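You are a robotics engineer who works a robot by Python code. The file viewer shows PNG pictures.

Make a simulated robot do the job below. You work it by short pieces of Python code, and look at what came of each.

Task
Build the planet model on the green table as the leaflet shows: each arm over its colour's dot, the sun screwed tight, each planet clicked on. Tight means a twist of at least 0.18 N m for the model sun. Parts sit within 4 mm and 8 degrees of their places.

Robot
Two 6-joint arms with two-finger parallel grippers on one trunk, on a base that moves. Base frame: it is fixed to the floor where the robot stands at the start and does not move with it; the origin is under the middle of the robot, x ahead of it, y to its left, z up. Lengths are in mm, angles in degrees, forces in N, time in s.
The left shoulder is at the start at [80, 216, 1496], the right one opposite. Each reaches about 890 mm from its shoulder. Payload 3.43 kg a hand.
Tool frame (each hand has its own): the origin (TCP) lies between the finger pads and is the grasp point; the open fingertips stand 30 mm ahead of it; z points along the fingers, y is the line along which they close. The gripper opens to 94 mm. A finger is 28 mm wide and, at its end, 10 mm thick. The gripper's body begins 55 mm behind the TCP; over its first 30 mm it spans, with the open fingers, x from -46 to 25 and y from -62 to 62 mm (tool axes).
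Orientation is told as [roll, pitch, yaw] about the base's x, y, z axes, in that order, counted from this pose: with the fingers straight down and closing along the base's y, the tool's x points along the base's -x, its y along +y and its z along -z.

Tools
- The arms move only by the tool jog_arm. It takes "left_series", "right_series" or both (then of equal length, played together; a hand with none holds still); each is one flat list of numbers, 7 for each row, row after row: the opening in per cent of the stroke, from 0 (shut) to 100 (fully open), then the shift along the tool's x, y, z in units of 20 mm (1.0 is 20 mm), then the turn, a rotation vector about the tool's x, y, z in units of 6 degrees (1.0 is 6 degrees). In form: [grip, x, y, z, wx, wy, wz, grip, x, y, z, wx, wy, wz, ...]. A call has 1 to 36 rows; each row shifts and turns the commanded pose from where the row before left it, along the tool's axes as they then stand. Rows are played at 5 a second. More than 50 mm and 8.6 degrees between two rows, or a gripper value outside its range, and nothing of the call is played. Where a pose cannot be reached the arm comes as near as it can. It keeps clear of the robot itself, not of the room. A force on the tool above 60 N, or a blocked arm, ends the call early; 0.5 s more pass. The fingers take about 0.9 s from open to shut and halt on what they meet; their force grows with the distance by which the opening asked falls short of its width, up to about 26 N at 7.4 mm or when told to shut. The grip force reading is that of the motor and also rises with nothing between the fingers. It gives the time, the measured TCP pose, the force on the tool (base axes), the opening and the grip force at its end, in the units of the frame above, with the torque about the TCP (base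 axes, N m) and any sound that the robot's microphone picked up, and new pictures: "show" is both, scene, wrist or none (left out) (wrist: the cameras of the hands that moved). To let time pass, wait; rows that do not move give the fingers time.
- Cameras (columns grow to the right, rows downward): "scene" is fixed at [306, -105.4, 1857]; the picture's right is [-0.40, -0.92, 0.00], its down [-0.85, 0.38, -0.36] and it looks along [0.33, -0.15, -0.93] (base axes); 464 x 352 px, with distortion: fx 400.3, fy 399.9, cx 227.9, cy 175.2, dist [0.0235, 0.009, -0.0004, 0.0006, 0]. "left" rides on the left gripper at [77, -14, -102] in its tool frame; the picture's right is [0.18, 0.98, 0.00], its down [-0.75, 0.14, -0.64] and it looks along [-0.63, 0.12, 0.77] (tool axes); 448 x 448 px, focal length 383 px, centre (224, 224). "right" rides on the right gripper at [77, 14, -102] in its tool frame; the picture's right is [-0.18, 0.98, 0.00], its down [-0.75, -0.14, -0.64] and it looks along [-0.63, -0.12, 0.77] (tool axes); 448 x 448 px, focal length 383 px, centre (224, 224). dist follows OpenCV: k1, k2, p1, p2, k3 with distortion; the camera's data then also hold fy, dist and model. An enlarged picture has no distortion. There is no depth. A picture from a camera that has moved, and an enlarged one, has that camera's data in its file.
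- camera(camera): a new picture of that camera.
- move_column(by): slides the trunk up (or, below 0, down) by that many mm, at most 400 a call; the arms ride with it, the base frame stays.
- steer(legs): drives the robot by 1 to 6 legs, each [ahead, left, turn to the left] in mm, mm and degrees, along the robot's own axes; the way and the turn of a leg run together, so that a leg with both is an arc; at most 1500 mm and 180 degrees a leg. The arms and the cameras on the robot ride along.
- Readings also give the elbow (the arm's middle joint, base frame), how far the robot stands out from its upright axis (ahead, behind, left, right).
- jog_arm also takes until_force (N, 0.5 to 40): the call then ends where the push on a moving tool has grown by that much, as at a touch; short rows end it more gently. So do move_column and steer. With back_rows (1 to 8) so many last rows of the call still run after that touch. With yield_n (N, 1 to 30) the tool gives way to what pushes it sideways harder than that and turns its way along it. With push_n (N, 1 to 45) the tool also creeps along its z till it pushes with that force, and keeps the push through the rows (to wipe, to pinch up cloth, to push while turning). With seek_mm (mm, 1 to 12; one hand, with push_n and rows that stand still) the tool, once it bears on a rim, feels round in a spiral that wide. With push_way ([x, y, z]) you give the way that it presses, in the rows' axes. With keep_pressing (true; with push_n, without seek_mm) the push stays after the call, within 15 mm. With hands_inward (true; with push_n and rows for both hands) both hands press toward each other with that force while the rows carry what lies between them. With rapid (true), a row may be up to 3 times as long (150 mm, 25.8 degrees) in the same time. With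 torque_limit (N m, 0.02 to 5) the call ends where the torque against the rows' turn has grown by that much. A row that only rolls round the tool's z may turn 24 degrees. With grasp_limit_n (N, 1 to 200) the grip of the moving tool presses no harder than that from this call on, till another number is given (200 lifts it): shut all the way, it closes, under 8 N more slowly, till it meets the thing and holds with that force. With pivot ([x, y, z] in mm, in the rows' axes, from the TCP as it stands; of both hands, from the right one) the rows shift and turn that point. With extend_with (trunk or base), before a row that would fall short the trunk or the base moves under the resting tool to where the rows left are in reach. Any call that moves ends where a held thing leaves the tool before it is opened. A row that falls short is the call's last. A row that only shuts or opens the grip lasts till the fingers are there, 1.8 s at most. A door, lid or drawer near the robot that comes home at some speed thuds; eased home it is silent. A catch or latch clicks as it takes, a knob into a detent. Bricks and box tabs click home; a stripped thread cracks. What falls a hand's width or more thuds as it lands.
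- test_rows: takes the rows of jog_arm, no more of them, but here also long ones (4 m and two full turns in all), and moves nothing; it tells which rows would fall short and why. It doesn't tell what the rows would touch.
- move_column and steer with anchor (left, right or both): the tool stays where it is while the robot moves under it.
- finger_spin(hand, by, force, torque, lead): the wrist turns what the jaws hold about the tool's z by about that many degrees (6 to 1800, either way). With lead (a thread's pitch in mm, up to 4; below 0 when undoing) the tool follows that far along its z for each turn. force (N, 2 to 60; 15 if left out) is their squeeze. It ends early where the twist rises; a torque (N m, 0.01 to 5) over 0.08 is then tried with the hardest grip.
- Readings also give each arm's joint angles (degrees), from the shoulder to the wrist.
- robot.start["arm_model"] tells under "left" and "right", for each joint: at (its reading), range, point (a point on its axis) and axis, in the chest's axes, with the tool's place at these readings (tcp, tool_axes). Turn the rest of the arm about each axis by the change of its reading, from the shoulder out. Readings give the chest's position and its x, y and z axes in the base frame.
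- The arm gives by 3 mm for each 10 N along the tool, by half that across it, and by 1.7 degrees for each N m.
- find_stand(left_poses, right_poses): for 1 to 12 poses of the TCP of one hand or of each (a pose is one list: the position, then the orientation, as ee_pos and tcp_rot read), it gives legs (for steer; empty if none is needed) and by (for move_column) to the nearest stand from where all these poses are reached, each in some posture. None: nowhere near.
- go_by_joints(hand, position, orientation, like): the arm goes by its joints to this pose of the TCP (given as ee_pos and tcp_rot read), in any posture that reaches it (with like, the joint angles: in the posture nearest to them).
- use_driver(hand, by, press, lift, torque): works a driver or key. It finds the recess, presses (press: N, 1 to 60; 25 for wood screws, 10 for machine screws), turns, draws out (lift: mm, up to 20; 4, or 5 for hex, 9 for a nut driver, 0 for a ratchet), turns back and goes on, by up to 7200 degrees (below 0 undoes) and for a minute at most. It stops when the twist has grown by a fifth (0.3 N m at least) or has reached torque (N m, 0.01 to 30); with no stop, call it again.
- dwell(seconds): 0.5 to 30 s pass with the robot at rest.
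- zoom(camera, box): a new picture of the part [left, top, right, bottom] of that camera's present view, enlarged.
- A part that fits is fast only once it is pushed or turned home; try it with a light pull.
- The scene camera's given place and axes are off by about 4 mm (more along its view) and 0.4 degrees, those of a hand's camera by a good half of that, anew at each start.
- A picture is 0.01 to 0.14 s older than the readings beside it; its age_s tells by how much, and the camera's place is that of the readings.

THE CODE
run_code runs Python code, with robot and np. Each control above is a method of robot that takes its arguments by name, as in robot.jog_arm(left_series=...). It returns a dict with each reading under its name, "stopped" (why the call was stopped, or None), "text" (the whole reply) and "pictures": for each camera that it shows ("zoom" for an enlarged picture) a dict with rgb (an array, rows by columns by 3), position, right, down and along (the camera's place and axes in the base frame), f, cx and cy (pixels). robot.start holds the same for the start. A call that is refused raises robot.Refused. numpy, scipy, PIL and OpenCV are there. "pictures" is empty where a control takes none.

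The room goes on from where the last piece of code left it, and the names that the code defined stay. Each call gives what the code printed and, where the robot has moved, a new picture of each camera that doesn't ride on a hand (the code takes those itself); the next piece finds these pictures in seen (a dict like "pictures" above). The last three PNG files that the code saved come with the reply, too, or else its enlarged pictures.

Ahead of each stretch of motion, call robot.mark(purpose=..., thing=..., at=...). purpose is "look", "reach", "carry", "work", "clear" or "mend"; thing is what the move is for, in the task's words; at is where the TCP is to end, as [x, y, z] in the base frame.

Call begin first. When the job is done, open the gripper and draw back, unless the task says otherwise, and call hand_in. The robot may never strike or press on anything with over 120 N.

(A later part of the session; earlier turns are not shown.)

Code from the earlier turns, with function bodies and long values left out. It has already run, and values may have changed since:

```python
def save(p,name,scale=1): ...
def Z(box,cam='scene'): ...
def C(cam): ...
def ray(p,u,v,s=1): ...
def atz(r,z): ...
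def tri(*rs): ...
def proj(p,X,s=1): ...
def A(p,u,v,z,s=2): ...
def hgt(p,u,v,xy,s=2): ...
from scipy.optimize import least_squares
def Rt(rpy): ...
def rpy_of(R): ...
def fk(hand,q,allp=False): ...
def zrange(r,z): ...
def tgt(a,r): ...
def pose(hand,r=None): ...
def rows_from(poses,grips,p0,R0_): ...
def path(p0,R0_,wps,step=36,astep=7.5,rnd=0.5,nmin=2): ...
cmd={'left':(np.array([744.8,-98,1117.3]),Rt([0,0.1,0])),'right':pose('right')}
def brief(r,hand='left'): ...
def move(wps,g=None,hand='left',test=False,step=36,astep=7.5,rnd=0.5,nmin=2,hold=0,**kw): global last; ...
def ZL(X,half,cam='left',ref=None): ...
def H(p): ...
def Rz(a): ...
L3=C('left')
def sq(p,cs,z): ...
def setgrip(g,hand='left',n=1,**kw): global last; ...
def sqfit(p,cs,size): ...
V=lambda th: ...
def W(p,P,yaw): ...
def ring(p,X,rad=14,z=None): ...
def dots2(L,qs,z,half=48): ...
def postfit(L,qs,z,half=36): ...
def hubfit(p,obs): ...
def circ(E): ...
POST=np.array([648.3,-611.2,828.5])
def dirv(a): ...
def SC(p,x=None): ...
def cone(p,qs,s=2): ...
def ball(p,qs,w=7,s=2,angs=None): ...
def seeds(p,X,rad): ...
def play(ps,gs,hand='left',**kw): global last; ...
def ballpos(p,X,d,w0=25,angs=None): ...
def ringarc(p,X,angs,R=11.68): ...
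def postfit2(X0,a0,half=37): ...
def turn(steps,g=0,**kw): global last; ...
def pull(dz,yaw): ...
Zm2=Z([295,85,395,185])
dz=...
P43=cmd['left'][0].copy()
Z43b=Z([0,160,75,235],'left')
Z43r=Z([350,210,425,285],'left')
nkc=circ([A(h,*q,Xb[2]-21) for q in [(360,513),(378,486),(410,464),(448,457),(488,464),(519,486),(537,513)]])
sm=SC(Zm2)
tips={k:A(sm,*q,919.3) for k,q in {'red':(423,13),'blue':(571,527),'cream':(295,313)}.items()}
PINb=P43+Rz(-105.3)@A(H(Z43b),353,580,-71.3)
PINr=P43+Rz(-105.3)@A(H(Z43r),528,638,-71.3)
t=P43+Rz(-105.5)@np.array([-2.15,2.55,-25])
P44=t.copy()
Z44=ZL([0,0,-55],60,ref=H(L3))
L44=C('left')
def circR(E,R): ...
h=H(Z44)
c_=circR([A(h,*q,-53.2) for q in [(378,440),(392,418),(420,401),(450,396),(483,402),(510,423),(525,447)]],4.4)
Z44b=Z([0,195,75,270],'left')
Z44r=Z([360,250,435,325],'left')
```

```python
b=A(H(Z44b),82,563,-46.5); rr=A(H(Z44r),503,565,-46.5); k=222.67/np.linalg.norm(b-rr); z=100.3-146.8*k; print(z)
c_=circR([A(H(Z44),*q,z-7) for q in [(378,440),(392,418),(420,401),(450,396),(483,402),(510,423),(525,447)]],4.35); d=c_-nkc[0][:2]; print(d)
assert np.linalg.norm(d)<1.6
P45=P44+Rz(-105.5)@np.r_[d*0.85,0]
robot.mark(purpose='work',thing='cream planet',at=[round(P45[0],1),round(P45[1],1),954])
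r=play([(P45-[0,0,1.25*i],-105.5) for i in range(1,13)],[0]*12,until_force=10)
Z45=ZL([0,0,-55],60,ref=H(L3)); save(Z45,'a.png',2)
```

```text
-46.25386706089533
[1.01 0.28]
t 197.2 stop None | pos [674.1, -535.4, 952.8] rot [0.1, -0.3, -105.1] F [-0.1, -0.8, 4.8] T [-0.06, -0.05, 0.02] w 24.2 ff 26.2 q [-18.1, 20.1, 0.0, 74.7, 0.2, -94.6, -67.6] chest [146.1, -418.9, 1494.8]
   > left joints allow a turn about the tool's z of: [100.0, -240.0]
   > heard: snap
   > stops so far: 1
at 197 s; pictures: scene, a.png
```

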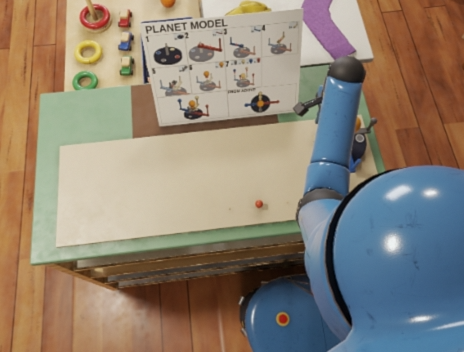

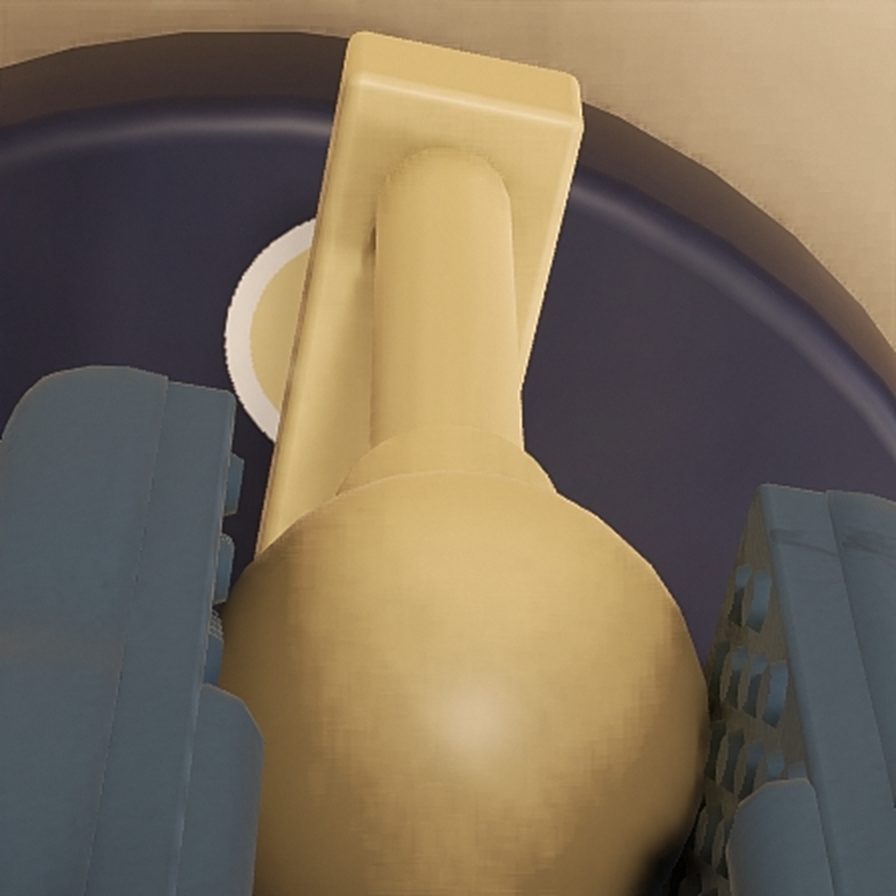

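```python
robot.mark(purpose='work',thing='cream planet',at=(cmd['left'][0]+[0,0,4.2]).round(1).tolist())
r=pull(4.2,-105.5)
Z46=ZL([0,0,-55],60,ref=H(L3)); save(Z46,'a.png',2)
```

```text
t 198.6 stop None | pos [674.2, -535.3, 952.8] rot [0.1, -0.3, -105.2] F [-1.5, -2.3, -3.3] T [-0.13, -0.12, 0.01] w 24.2 ff 26.5 q [-18.1, 20.0, 0.0, 75.1, 0.2, -94.8, -67.6] chest [147.0, -419.2, 1496.2]
   > left_mean force: [-1.84, -2.54, -3.92]
   > right_mean force: [0.09, 0.01, 0.26]
   > left joints allow a turn about the tool's z of: [100.0, -240.0]
   > stops so far: 1
at 199 s; pictures: scene, a.png
```

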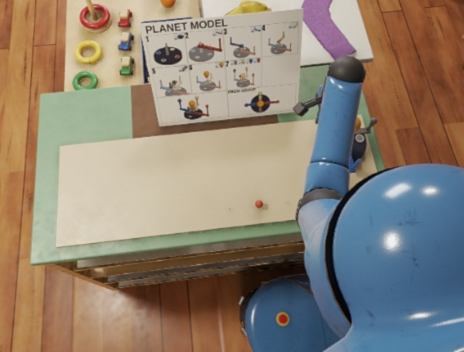

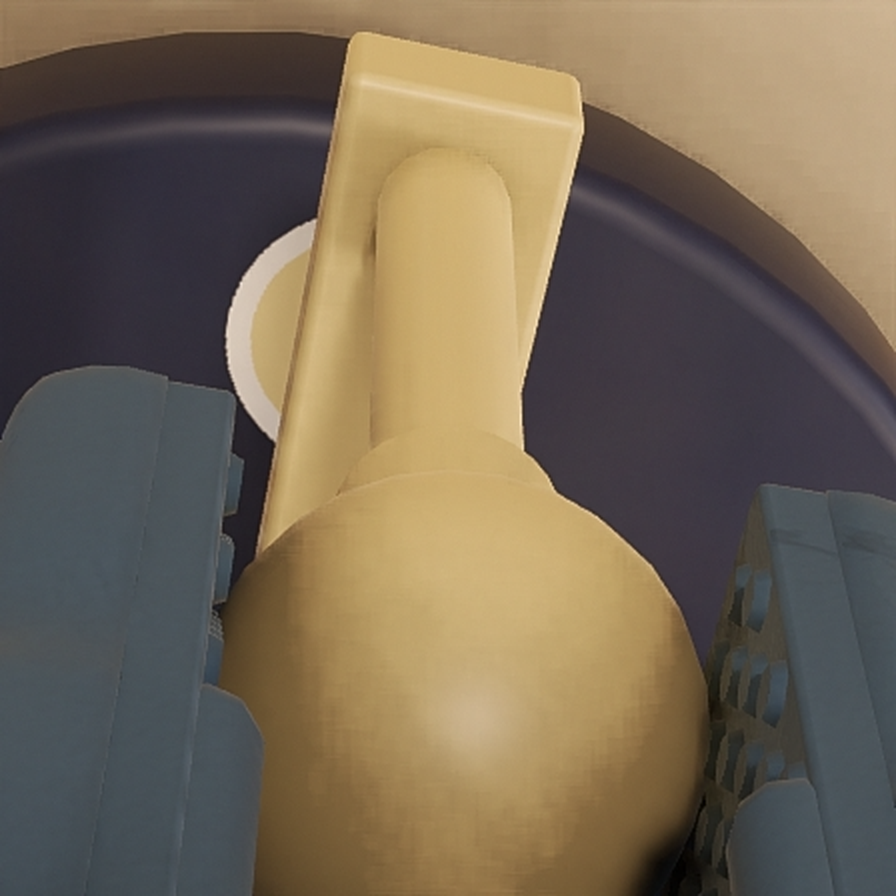

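```python
robot.mark(purpose='clear',thing='cream planet',at=[671,-535,1000])
r=setgrip(44)
robot.mark(purpose='reach',thing='blue planet',at=[525.3,-463.8,854])
p=cmd['left'][0]
wps=[([p[0],p[1],1008],-105.5),([540,-470,965],-105.5),([525,-463.8,915],-105.5),([525,-463.8,884],-105.5)]
r=move(wps,g=46,rnd=0.4)
P47=cmd['left'][0].copy()
Z47=ZL([0,0,-55],60,ref=H(L3)); save(Z47,'a.png',2)
X=ballpos(H(Z47),[0,0,-50.5],27.9,w0=60); X=ballpos(H(Z47),X,27.9,w0=15); print(X)
assert np.linalg.norm(X[:2])<4 and abs(X[2]+50.5)<3
t=P47+Rz(-105.5)@(X-[0,0.15,-21])
r=move([(t,-105.5)],g=40,step=12)
Z48=ZL([0,0,-27],60,ref=H(L3)); save(Z48,'b.png',2)
X=ballpos(H(Z48),[0,0,-21],27.9,w0=35); print(X)
Zm3=Z([295,85,395,185]); save(Zm3,'c.png',2)
```

```text
t 200.1 stop None | pos [673.8, -535.0, 953.2] rot [0.2, -0.3, -105.2] F [0.8, 0.6, -0.3] T [-0.04, 0.0, 0.02] w 41.4 ff 0.0 q [-18.1, 19.9, 0.0, 75.2, 0.1, -94.8, -67.6] chest [146.8, -418.8, 1496.2]
   > left_mean force: [-0.49, -0.59, 0.36]
   > right_mean force: [-0.21, -0.03, -0.02]
   > left joints allow a turn about the tool's z of: [100.0, -240.0]
   > stops so far: 1
t 202.6 stop None | pos [526.6, -464.2, 883.3] rot [0.1, -0.3, -105.2] F [-0.1, -0.3, -0.6] T [0.01, 0.01, 0.0] w 44.3 ff 0.1 q [-24.0, -5.3, 0.0, 94.2, 0.1, -88.7, -61.7] chest [146.9, -418.9, 1495.2]
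   > left joints allow a turn about the tool's z of: [110.0, -230.0]
   > stops so far: 1
   cmd [ 525.  -463.8  884. ] 10 rows
[  0.72   0.2  -51.67]
t 203.9 stop None | pos [527.5, -465.1, 853.9] rot [0.1, -0.3, -105.2] F [-0.1, -0.1, 0.3] T [0.02, 0.02, -0.03] w 37.3 ff 0.1 q [-24.0, -4.3, 0.0, 87.9, 0.1, -83.4, -61.7] chest [147.1, -419.1, 1495.2]
   > left joints allow a turn about the tool's z of: [110.0, -230.0]
   > stops so far: 1
   cmd [ 524.86 -464.51  853.33] 5 rows
[ -0.12  -1.11 -21.81]
at 204 s; pictures: scene, a.png, b.png, c.png
```

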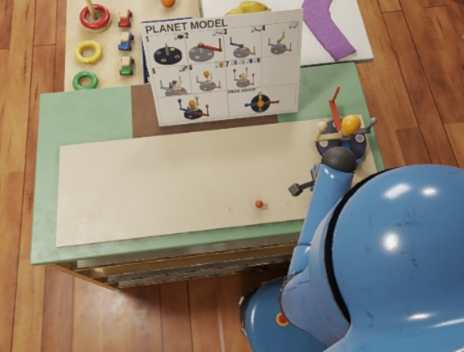

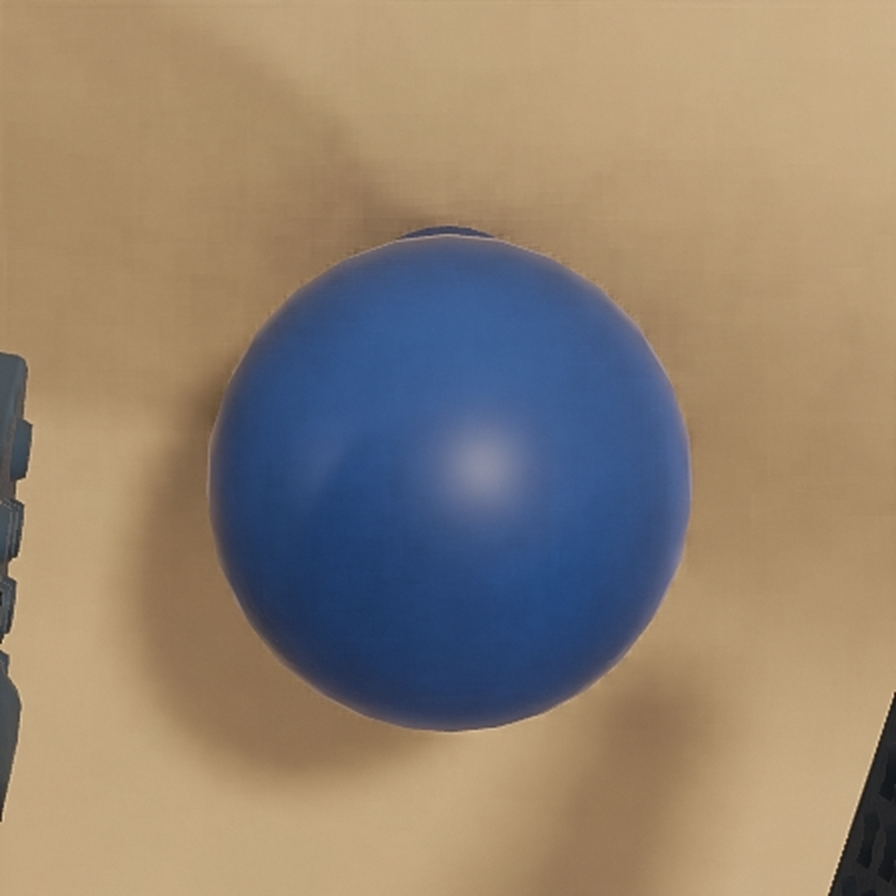

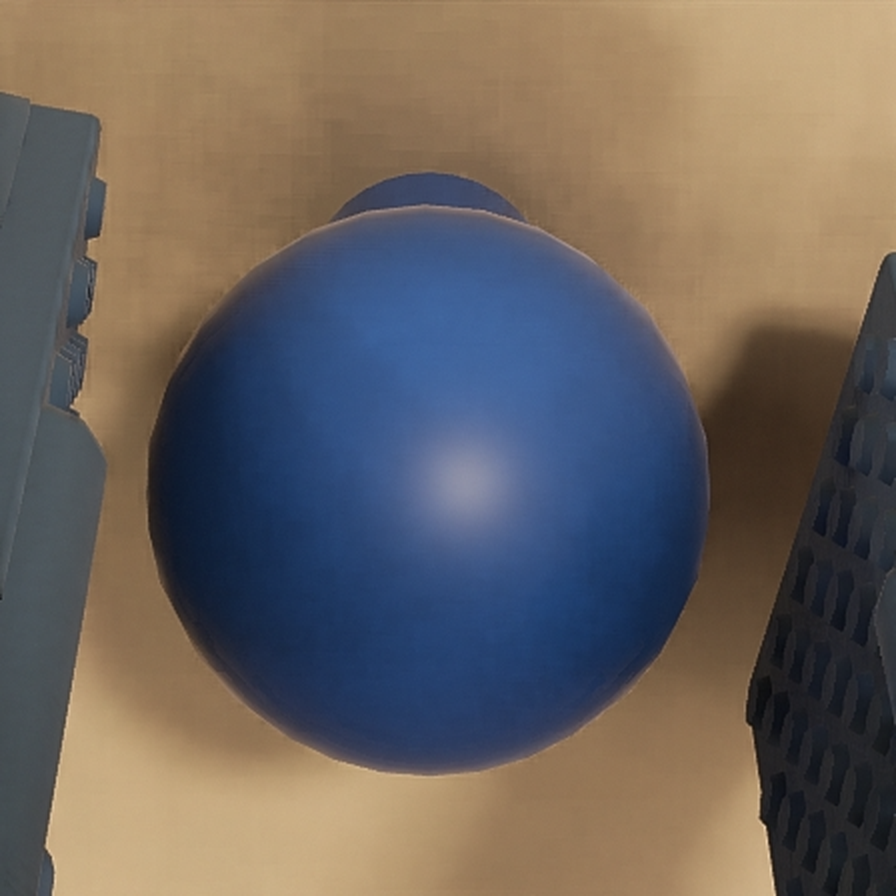

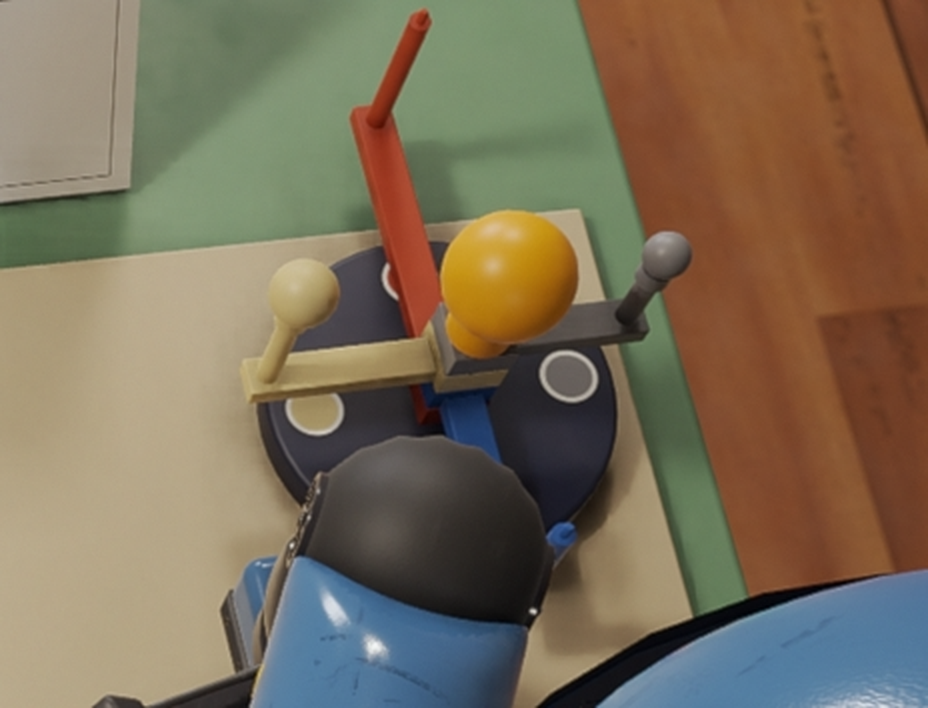

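```python
t=cmd['left'][0]+Rz(-105.5)@np.array([0,-0.8,0])
r=play([(t,-105.5),(t,-105.5)],[36,0])
Z49=ZL([0,0,-27],60,ref=H(L3)); save(Z49,'a.png',2)
assert 23<r['left_gripper_width']<29
q=PINb
robot.mark(purpose='carry',thing='blue planet',at=[round(q[0],1),round(q[1],1),956])
p=cmd['left'][0]
r=move([([p[0]+1,p[1]-5,960],-105.5),([q[0]-9,q[1]+40,1002],-105.5),([q[0],q[1],990],-105.5)],g=0)
P50=cmd['left'][0].copy()
L50=C('left'); save(L50,'b.png',2)
Z50=ZL([0,0,-68],60,ref=H(L3)); save(Z50,'c.png',2)
```

```text
t 204.9 stop None | pos [526.8, -464.2, 854.2] rot [0.1, -0.3, -105.2] F [0.2, -0.2, 0.0] T [0.03, 0.0, 0.0] w 26.2 ff 25.6 q [-24.1, -4.4, 0.0, 87.9, 0.1, -83.3, -61.6] chest [146.9, -419.0, 1495.2]
   > left joints allow a turn about the tool's z of: [110.0, -230.0]
   > stops so far: 1
t 207.1 stop None | pos [557.4, -585.1, 990.1] rot [0.1, -0.2, -105.2] F [-0.2, -0.4, -0.2] T [-0.01, -0.02, -0.02] w 26.2 ff 25.5 q [-32.9, 12.5, 0.0, 92.4, 0.0, -104.7, -52.8] chest [147.1, -419.3, 1495.2]
   > left joints allow a turn about the tool's z of: [120.0, -220.0]
   > stops so far: 1
   cmd [ 553.85 -582.26  990.  ] 9 rows
at 207 s; pictures: scene, a.png, b.png, c.png
```

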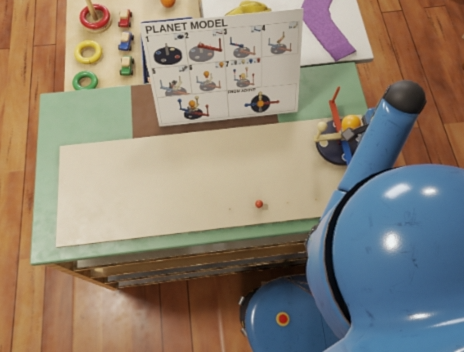

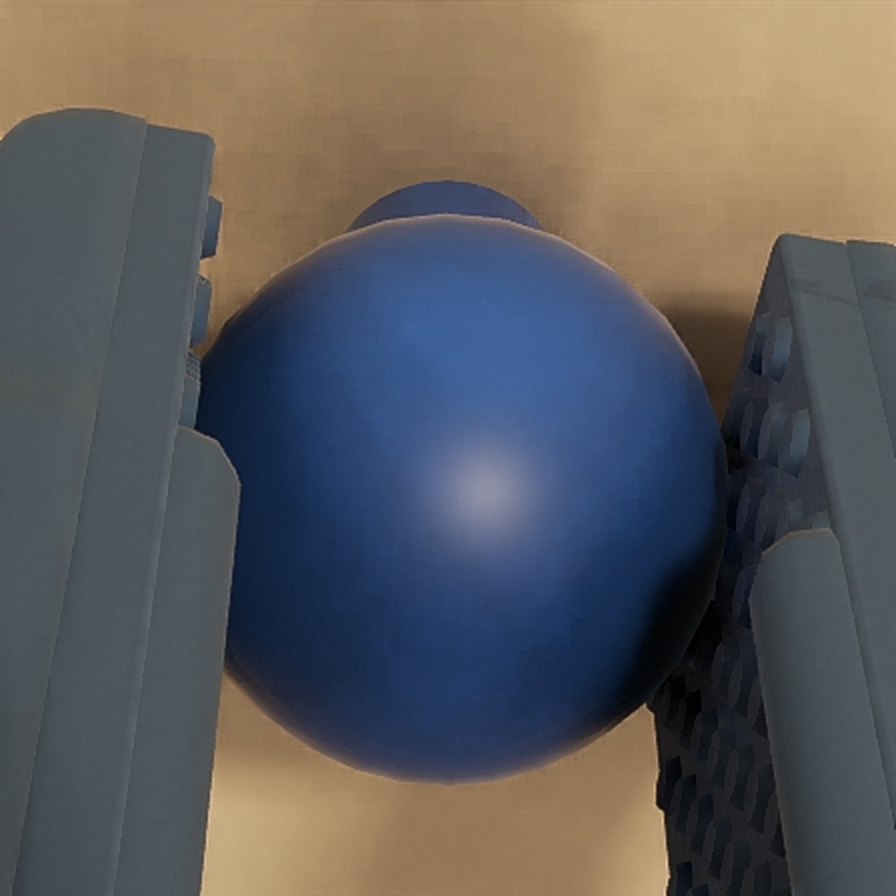

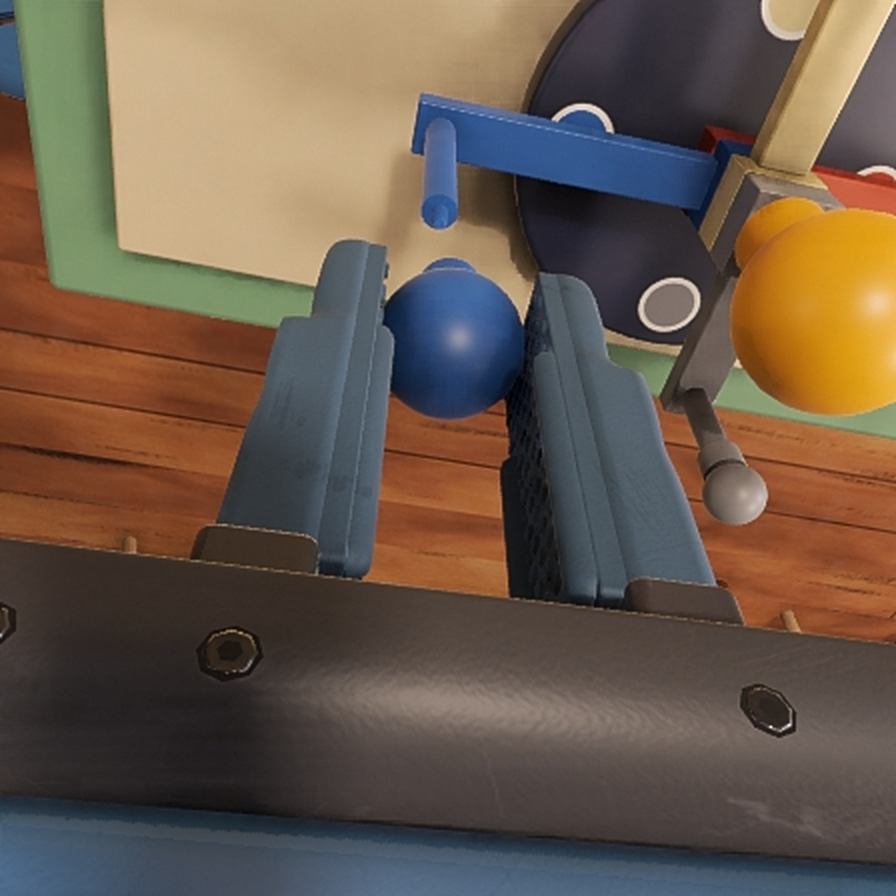

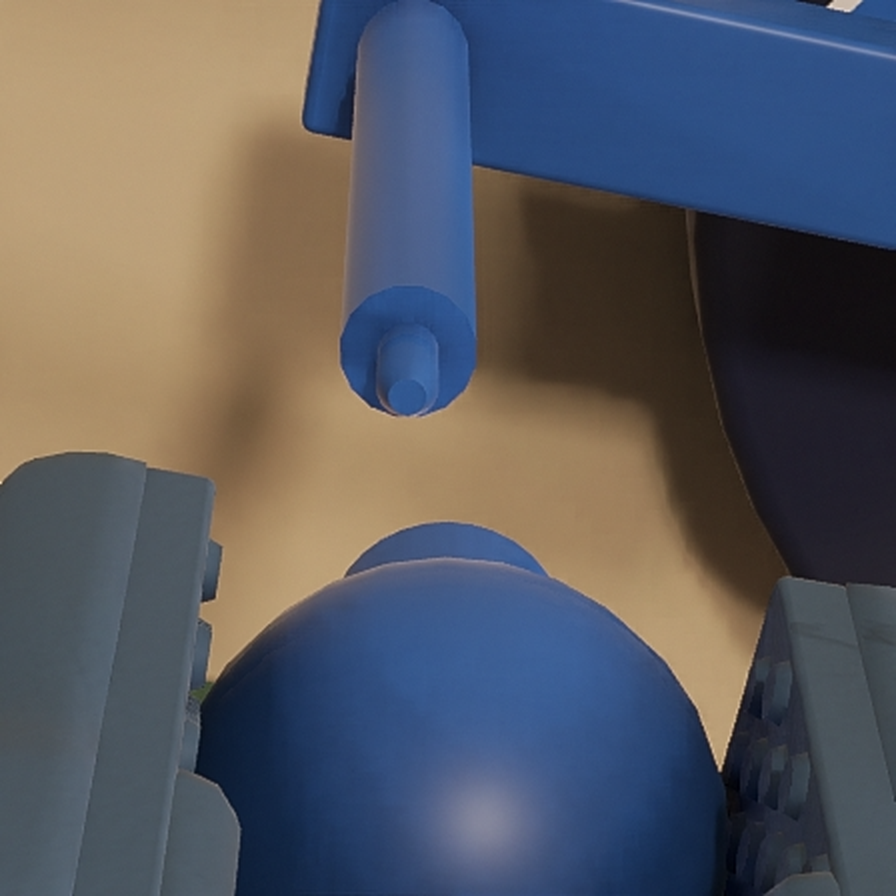

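```python
def basefit(P,yaw,angs,half=37,X0=None):
    X0=Rz(-yaw)@(POST-P) if X0 is None else np.array(X0); K=[];D=[]
    for a in angs:
        X=X0+53.2*dirv(a-yaw); zz=ZL(X,half,ref=H(L3))
        d,n=ringarc(H(zz),X,np.arange(0,360,3)); d,n=ringarc(H(zz),d,np.arange(0,360,3)); print('   ring',d,n); K.append(53.2*dirv(a-yaw)); D.append(d)
    o=H(L3)['position']; K=np.array(K); D=np.array(D)
    so=least_squares(lambda x:((o+(D-o)*(x[2]-o[2])/(X0[2]-o[2]))-(K@Rz(x[3]).T+x[:3]))[:,:2].ravel(),[*X0,0]); return so.x,np.abs(so.fun).max().round(2)
g0=A(H(L50),669,304,-161.5)-53.2*dirv(0)
bf50=basefit(P50,-105.3,[-105.6,164.4,74.4],X0=g0); print(bf50)
Z50s=Z([340,95,448,215],'left'); Xs50=ballpos(H(Z50s),bf50[0][:3]+[0,0,96.6],50,w0=40,angs=np.r_[80:200:3]); print('sun',Xs50)
h=H(Z50)
Xb=ballpos(H(Z49),[0.2,0,-21.8],27.9,w0=15,angs=np.r_[45:130:3,225:330:3]); print('ball',Xb)
nk=circR([A(h,*q,Xb[2]-22) for q in [(344,576),(370,546),(405,527),(445,521),(487,527),(522,546),(549,576)]],6.5); print('neck',nk)
for z in (-76.5,-78,-79.5): print(z,'shoulder',A(h,408,351,z),'tip',A(h,407,397,z+7))
Z50g=Z([325,195,400,270],'left'); save(Z50g,'a.png',2)
```

```text
ring [  53.57   96.29 -161.5 ] 120
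   ring [   0.47   43.82 -161.5 ] 45
   ring [ -52.3    97.14 -161.5 ] 36
(array([   1.09,   97.3 , -162.85,   -0.09]), np.float64(0.13))
sun [  1.14  97.37 -65.6 ]
ball [ -0.14  -0.16 -21.27]
neck [-0.4  -0.23]
-76.5 shoulder [ -2.    -2.97 -76.5 ] tip [ -1.97  -2.97 -69.5 ]
-78 shoulder [ -1.38  -2.87 -78.  ] tip [ -1.33  -2.87 -71.  ]
-79.5 shoulder [ -0.76  -2.78 -79.5 ] tip [ -0.68  -2.76 -72.5 ]
at 207 s; pictures: a.png
```

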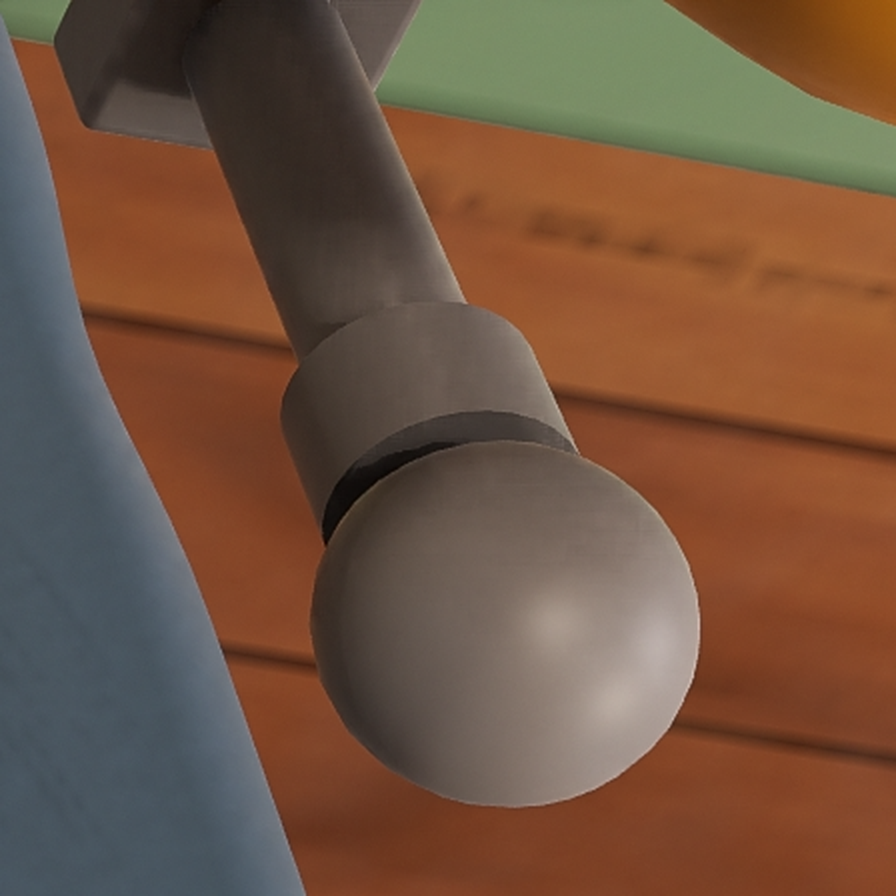

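```python
pin=np.array([-0.95,-2.8,-79.0])
t=P50+Rz(-105.5)@np.array([-0.55,-2.7,-25.5])
r=move([(t,-105.5)],g=0,step=10)
P51=t.copy()
bf51=basefit(P51,-105.3,[-105.6,164.4,74.4],X0=bf50[0][:3]+[0.55,2.7,25.5],half=40); print(bf51)
pin2=pin+bf51[0][:3]-bf50[0][:3]+[np.radians(bf51[0][3]-bf50[0][3])*100,0,0]; d=pin2[:2]-nk; print(pin2,d)
Z51=ZL([0,0,-55],60,ref=H(L3)); save(Z51,'a.png',2)
assert np.linalg.norm(d)<1.6 and bf51[1]<0.4
P52=P51+Rz(-105.5)@np.r_[d*0.85,0]
robot.mark(purpose='work',thing='blue planet',at=[round(P52[0],1),round(P52[1],1),954])
dz=-43.3-pin2[2]+4.6
r=play([(P52-[0,0,dz*i/12],-105.5) for i in range(1,13)],[0]*12,until_force=10)
Z52=ZL([0,0,-55],60,ref=H(L3)); save(Z52,'b.png',2)
```

```text
t 208.6 stop None | pos [554.7, -581.4, 964.2] rot [0.1, -0.3, -105.2] F [0.3, -1.0, 0.4] T [0.03, -0.01, -0.01] w 26.2 ff 25.9 q [-33.0, 11.2, 0.0, 89.5, 0.1, -100.5, -52.7] chest [147.0, -419.1, 1495.2]
   > left joints allow a turn about the tool's z of: [120.0, -220.0]
   > stops so far: 1
   cmd [ 551.39 -581.    964.5 ] 5 rows
   ring [  56.74  101.02 -137.35] 120
   ring [   3.32   48.34 -137.35] 47
   ring [ -49.58  101.97 -137.35] 54
(array([   3.69,  101.58, -137.53,   -0.15]), np.float64(0.11))
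[  1.53   1.48 -53.68] [1.94 1.72]
Traceback (most recent call last):
  File "code84", line 9, in <module>
    assert np.linalg.norm(d)<1.6 and bf51[1]<0.4
           ^^^^^^^^^^^^^^^^^^^^^^^^^^^^^^^^^^^^^
AssertionError
at 209 s; pictures: scene, a.png
```

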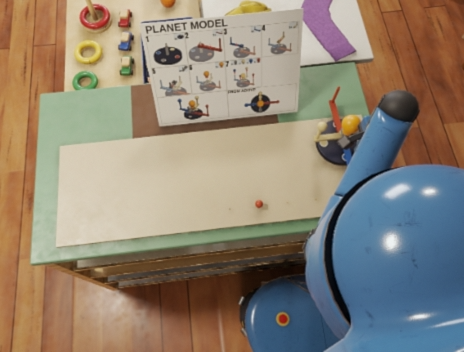

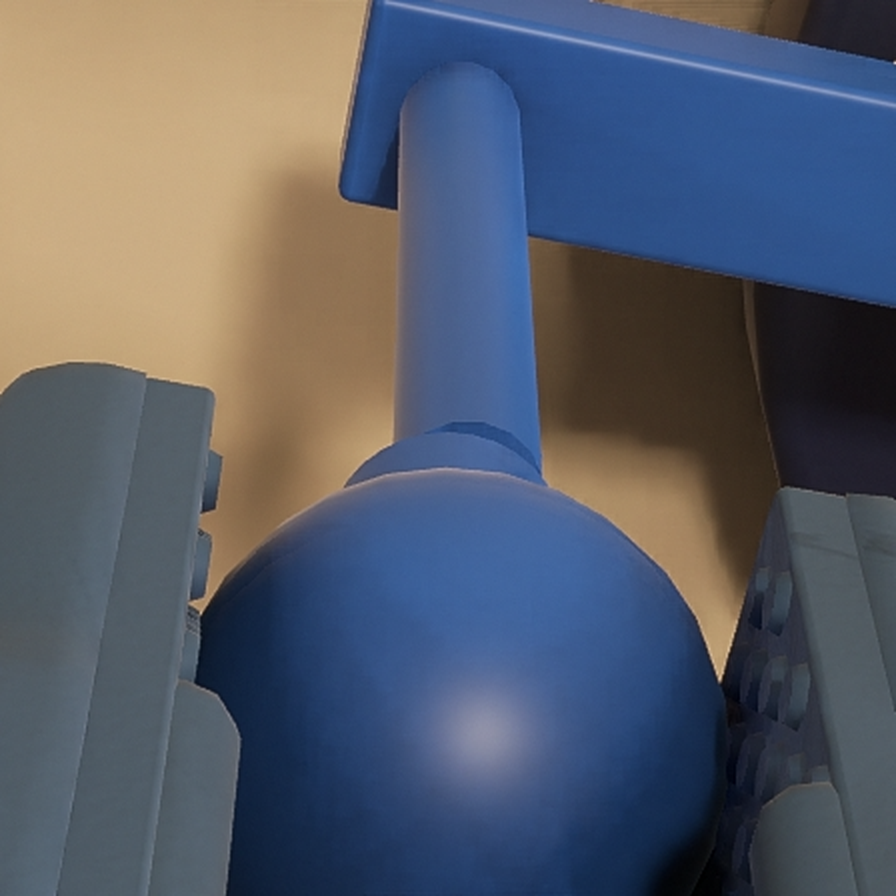

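```python
print(circR([A(H(Z51),*q,pin2[2]) for q in [(425,433),(450,422),(485,423),(515,438),(537,465)]],4.4))
P52=P51+Rz(-105.5)@np.r_[d*0.7,-1.0]
r=play([(P52,-105.5)],[0])
bf52=basefit(P52,-105.3,[-105.6,164.4,74.4],X0=bf51[0][:3]-np.r_[d*0.85,-1.0],half=40); print(bf52)
pin2=pin+bf52[0][:3]-bf50[0][:3]+[np.radians(bf52[0][3]-bf50[0][3])*100,0,0]; d=pin2[:2]-nk; print(pin2,d)
Z52=ZL([0,0,-55],60,ref=H(L3)); save(Z52,'a.png',2)
```

```text
[1.66 1.38]
t 209.1 stop None | pos [555.9, -583.6, 962.6] rot [0.1, -0.2, -105.2] F [-0.6, 0.0, -0.6] T [0.02, -0.03, 0.01] w 26.2 ff 25.5 q [-33.0, 11.6, 0.0, 88.8, 0.1, -100.2, -52.7] chest [147.1, -419.2, 1495.2]
   > left joints allow a turn about the tool's z of: [120.0, -220.0]
   > stops so far: 1
   ring [  55.01   99.36 -136.53] 120
   ring [   1.52   46.64 -136.53] 47
   ring [ -51.38  100.3  -136.53] 49
(array([   1.87,   99.84, -136.54,   -0.16]), np.float64(0.09))
[ -0.3   -0.26 -52.69] [ 0.1  -0.03]
at 209 s; pictures: scene, a.png
```

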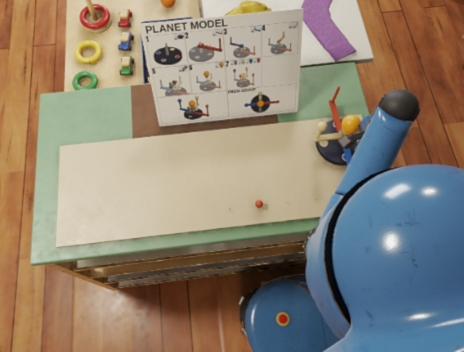

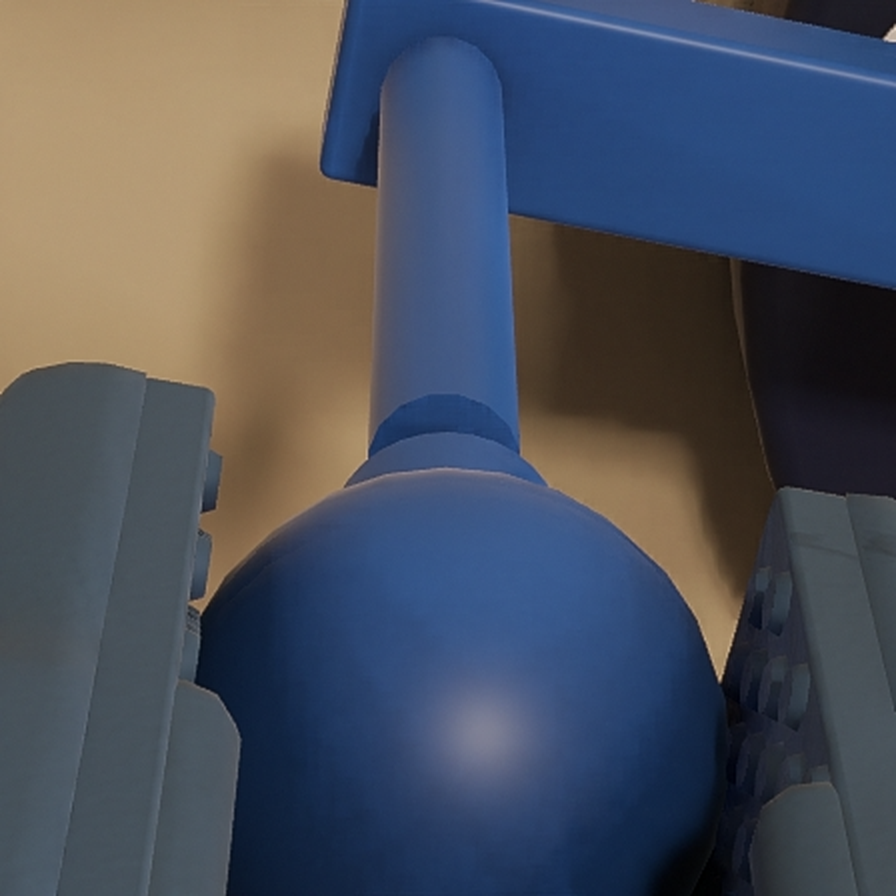

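```python
robot.mark(purpose='work',thing='blue planet',at=[round(P52[0],1),round(P52[1],1),954])
dz=-43.3-pin2[2]+4.4
r=play([(P52-[0,0,dz*i/11],-105.5) for i in range(1,12)],[0]*11,until_force=10)
Z53=ZL([0,0,-55],60,ref=H(L3)); save(Z53,'a.png',2)
bf53=basefit(P52,-105.3,[-105.6,164.4,74.4],X0=bf52[0][:3]+[0,0,10],half=42); print(bf53)
if 'snap' in r['text'] and not r['stopped']:
    r=pull(3.2,-105.5)
    Z54=ZL([0,0,-55],60,ref=H(L3)); save(Z54,'b.png',2)
```

```text
t 211.5 stop None | pos [553.5, -584.0, 953.9] rot [0.2, -0.4, -105.3] F [0.5, -3.4, 10.0] T [-0.05, 0.05, -0.02] w 26.2 ff 26.1 q [-32.9, 11.4, 0.0, 87.1, 0.2, -98.1, -52.8] chest [145.7, -420.9, 1495.3]
   > left joints allow a turn about the tool's z of: [120.0, -220.0]
   > heard: snap
   > stops so far: 1
   ring [  54.08   99.19 -126.54] 120
   ring [   0.69   46.59 -126.54] 47
   ring [ -52.23  100.37 -126.54] 52
(array([   1.06,   99.84, -126.68,   -0.24]), np.float64(0.18))
t 212.8 stop None | pos [553.6, -584.0, 953.9] rot [0.1, -0.3, -105.3] F [-1.4, -2.3, 3.2] T [-0.06, 0.08, -0.03] w 26.2 ff 25.7 q [-33.0, 11.5, 0.0, 87.0, 0.2, -98.2, -52.8] chest [146.0, -420.5, 1495.1]
   > left_mean force: [-1.06, -1.61, 3.95]
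   > right_mean force: [0.22, -0.12, -0.02]
   > left joints allow a turn about the tool's z of: [120.0, -220.0]
   > stops so far: 1
at 213 s; pictures: scene, a.png, b.png
```

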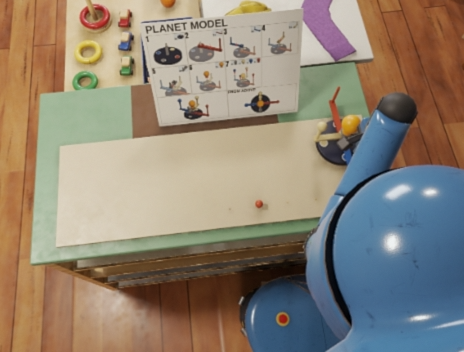

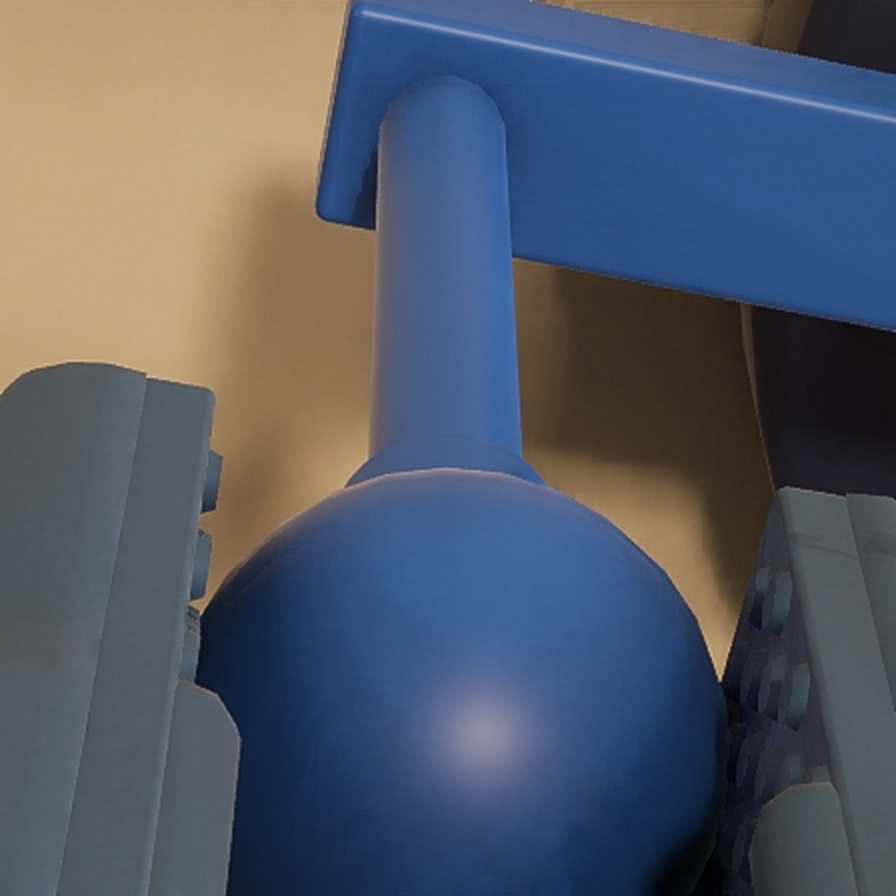

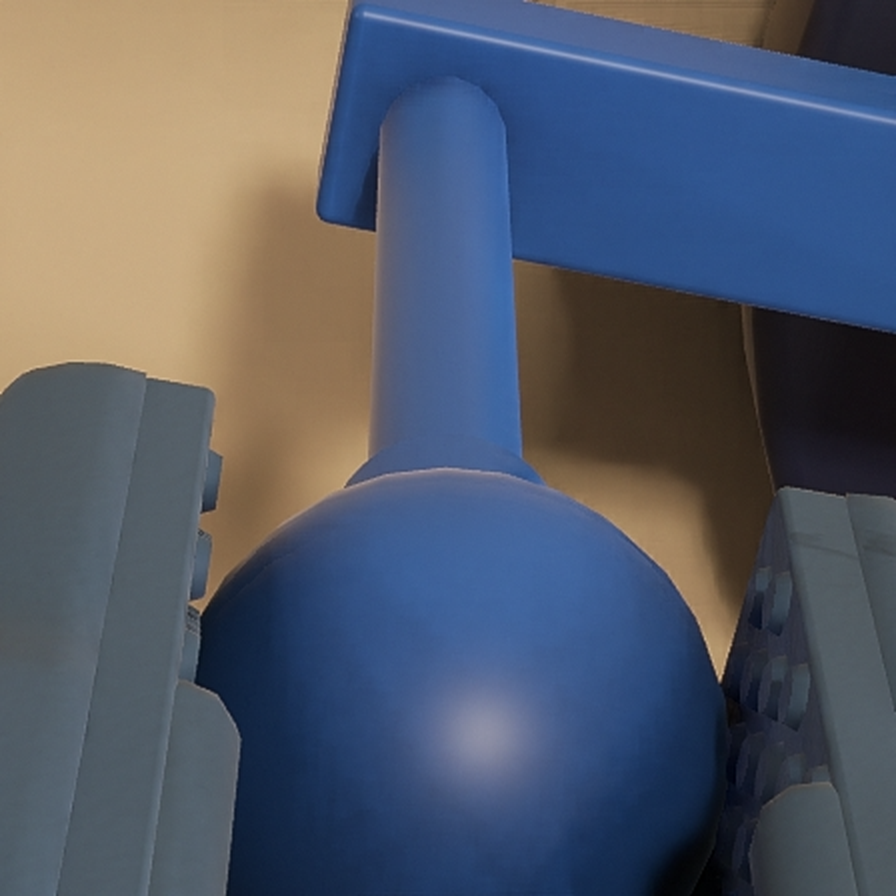

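```python
r=pull(2.8,-105.5)
bf54=basefit(P52,-105.3,[-105.6,164.4,74.4],X0=bf53[0][:3],half=42); print(bf54)
# reach test for the red pin, nothing moves
q=PINr
for yw in (-105.5,-15.5):
    _=move([([553,-584,1010],-105.5),([q[0],q[1],1005],yw),([q[0],q[1],948],yw)],test=True)
rr_=np.linalg.norm(q[:2]-[294.7,-241.3]); print(rr_,zrange(rr_,1005),zrange(rr_,948))
```

```text
t 214.1 stop None | pos [553.6, -583.8, 953.9] rot [0.2, -0.3, -105.3] F [0.9, -3.6, -3.2] T [-0.08, -0.03, -0.03] w 26.2 ff 25.8 q [-33.0, 11.3, 0.0, 87.4, 0.1, -98.3, -52.7] chest [146.6, -418.4, 1495.6]
   > left_mean force: [0.57, -3.35, -3.66]
   > right_mean force: [-0.07, 0.01, -0.35]
   > left joints allow a turn about the tool's z of: [120.0, -220.0]
   > stops so far: 1
   ring [  54.63   99.32 -126.68] 120
   ring [   1.04   46.68 -126.68] 47
   ring [ -51.84  100.54 -126.68] 52
(array([   1.4 ,   99.84, -126.5 ,   -0.29]), np.float64(0.13))
12 rows: left hand would fall short: row 10, 11, 12 (row 10: the arm is stretched; short by 14.0 mm and 0.0 degrees; the last pose is in reach with the trunk moved by -100.0 mm; with extend_with the robot looks for a place from which the rows are in reach)
17 rows: left hand would fall short: row 15, 16, 17 (row 15: the arm is stretched; short by 13.0 mm and 2.0 degrees; the last pose is in reach with the trunk moved by -100.0 mm; with extend_with the robot looks for a place from which the rows are in reach)
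621.3366687276093 (1303, 1500) (1246, 1443)
at 214 s; pictures: scene, 330_zoom.png, 331_zoom.png, 332_zoom.png
```

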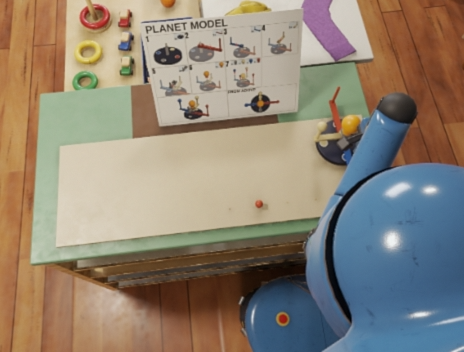

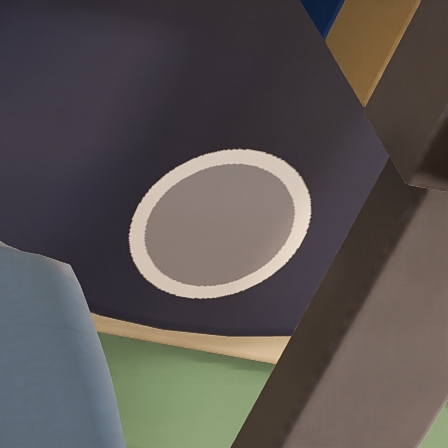

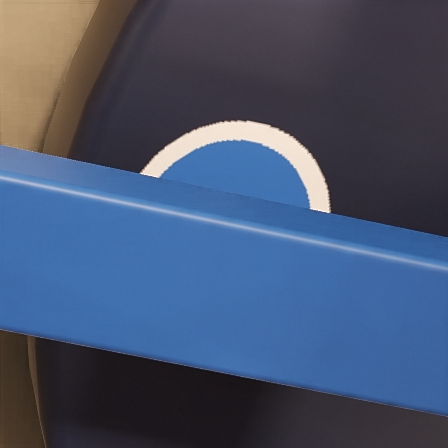

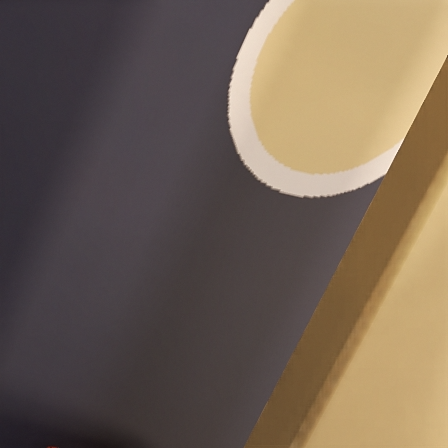

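```python
robot.mark(purpose='clear',thing='blue planet',at=[552,-583,1000])
r=setgrip(46)
robot.mark(purpose='reach',thing='red planet',at=[571.8,-311.3,852])
p=cmd['left'][0]
wps=[([p[0],p[1],1008],-105.5),([558,-500,1002],-105.5),([571.3,-311.3,957],-105.5)]
r=move(wps,g=lambda i,n:46 if i<4 else 40,rnd=0.4)
z0=r['chest position'][2]
r=robot.move_column(by=-75); last=r; brief(r)
cmd['left']=(cmd['left'][0]+[0,0,r['chest position'][2]-z0],cmd['left'][1])
P55=cmd['left'][0].copy(); print(P55)
Z55=ZL([0,0,-55],55,ref=H(L3)); save(Z55,'a.png',2)
X=ballpos(H(Z55),[0,0,-51],21.9,w0=70); X=ballpos(H(Z55),X,21.9,w0=15); print(X)
Zm4=Z([295,85,395,185]); save(Zm4,'c.png',2)
```

```text
t 215.8 stop None | pos [553.6, -584.0, 954.2] rot [0.2, -0.2, -105.3] F [0.4, 0.4, -0.3] T [0.0, -0.03, 0.04] w 43.2 ff 0.0 q [-33.1, 11.5, 0.0, 87.1, 0.0, -98.4, -52.6] chest [147.7, -418.2, 1496.2]
   > left_mean force: [0.91, -0.35, -0.11]
   > right_mean force: [0.23, -0.46, 0.09]
   > left joints allow a turn about the tool's z of: [120.0, -220.0]
   > stops so far: 1
t 218.4 stop None | pos [573.1, -311.9, 956.1] rot [-0.2, -0.4, -105.3] F [0.0, 0.8, -0.2] T [-0.02, -0.02, -0.01] w 37.3 ff 0.1 q [5.7, -10.5, 0.0, 112.2, 0.3, -101.9, -91.3] chest [147.6, -418.0, 1496.2]
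   > left joints allow a turn about the tool's z of: [80.0, -260.0]
   > stops so far: 1
   cmd [ 571.3 -311.3  957. ] 11 rows
t 219.9 stop None | pos [574.0, -312.6, 881.3] rot [-0.2, -0.3, -105.3] F [-0.6, -0.9, 0.2] T [0.03, 0.02, 0.02] w 37.3 ff 0.0 q [5.5, -10.5, 0.0, 112.3, 0.2, -101.9, -91.2] chest [147.5, -419.4, 1421.8]
   > stops so far: 1
[ 571.3 -311.3  882.6]
[ -1.38  -0.27 -52.67]
at 220 s; pictures: scene, a.png, c.png
```

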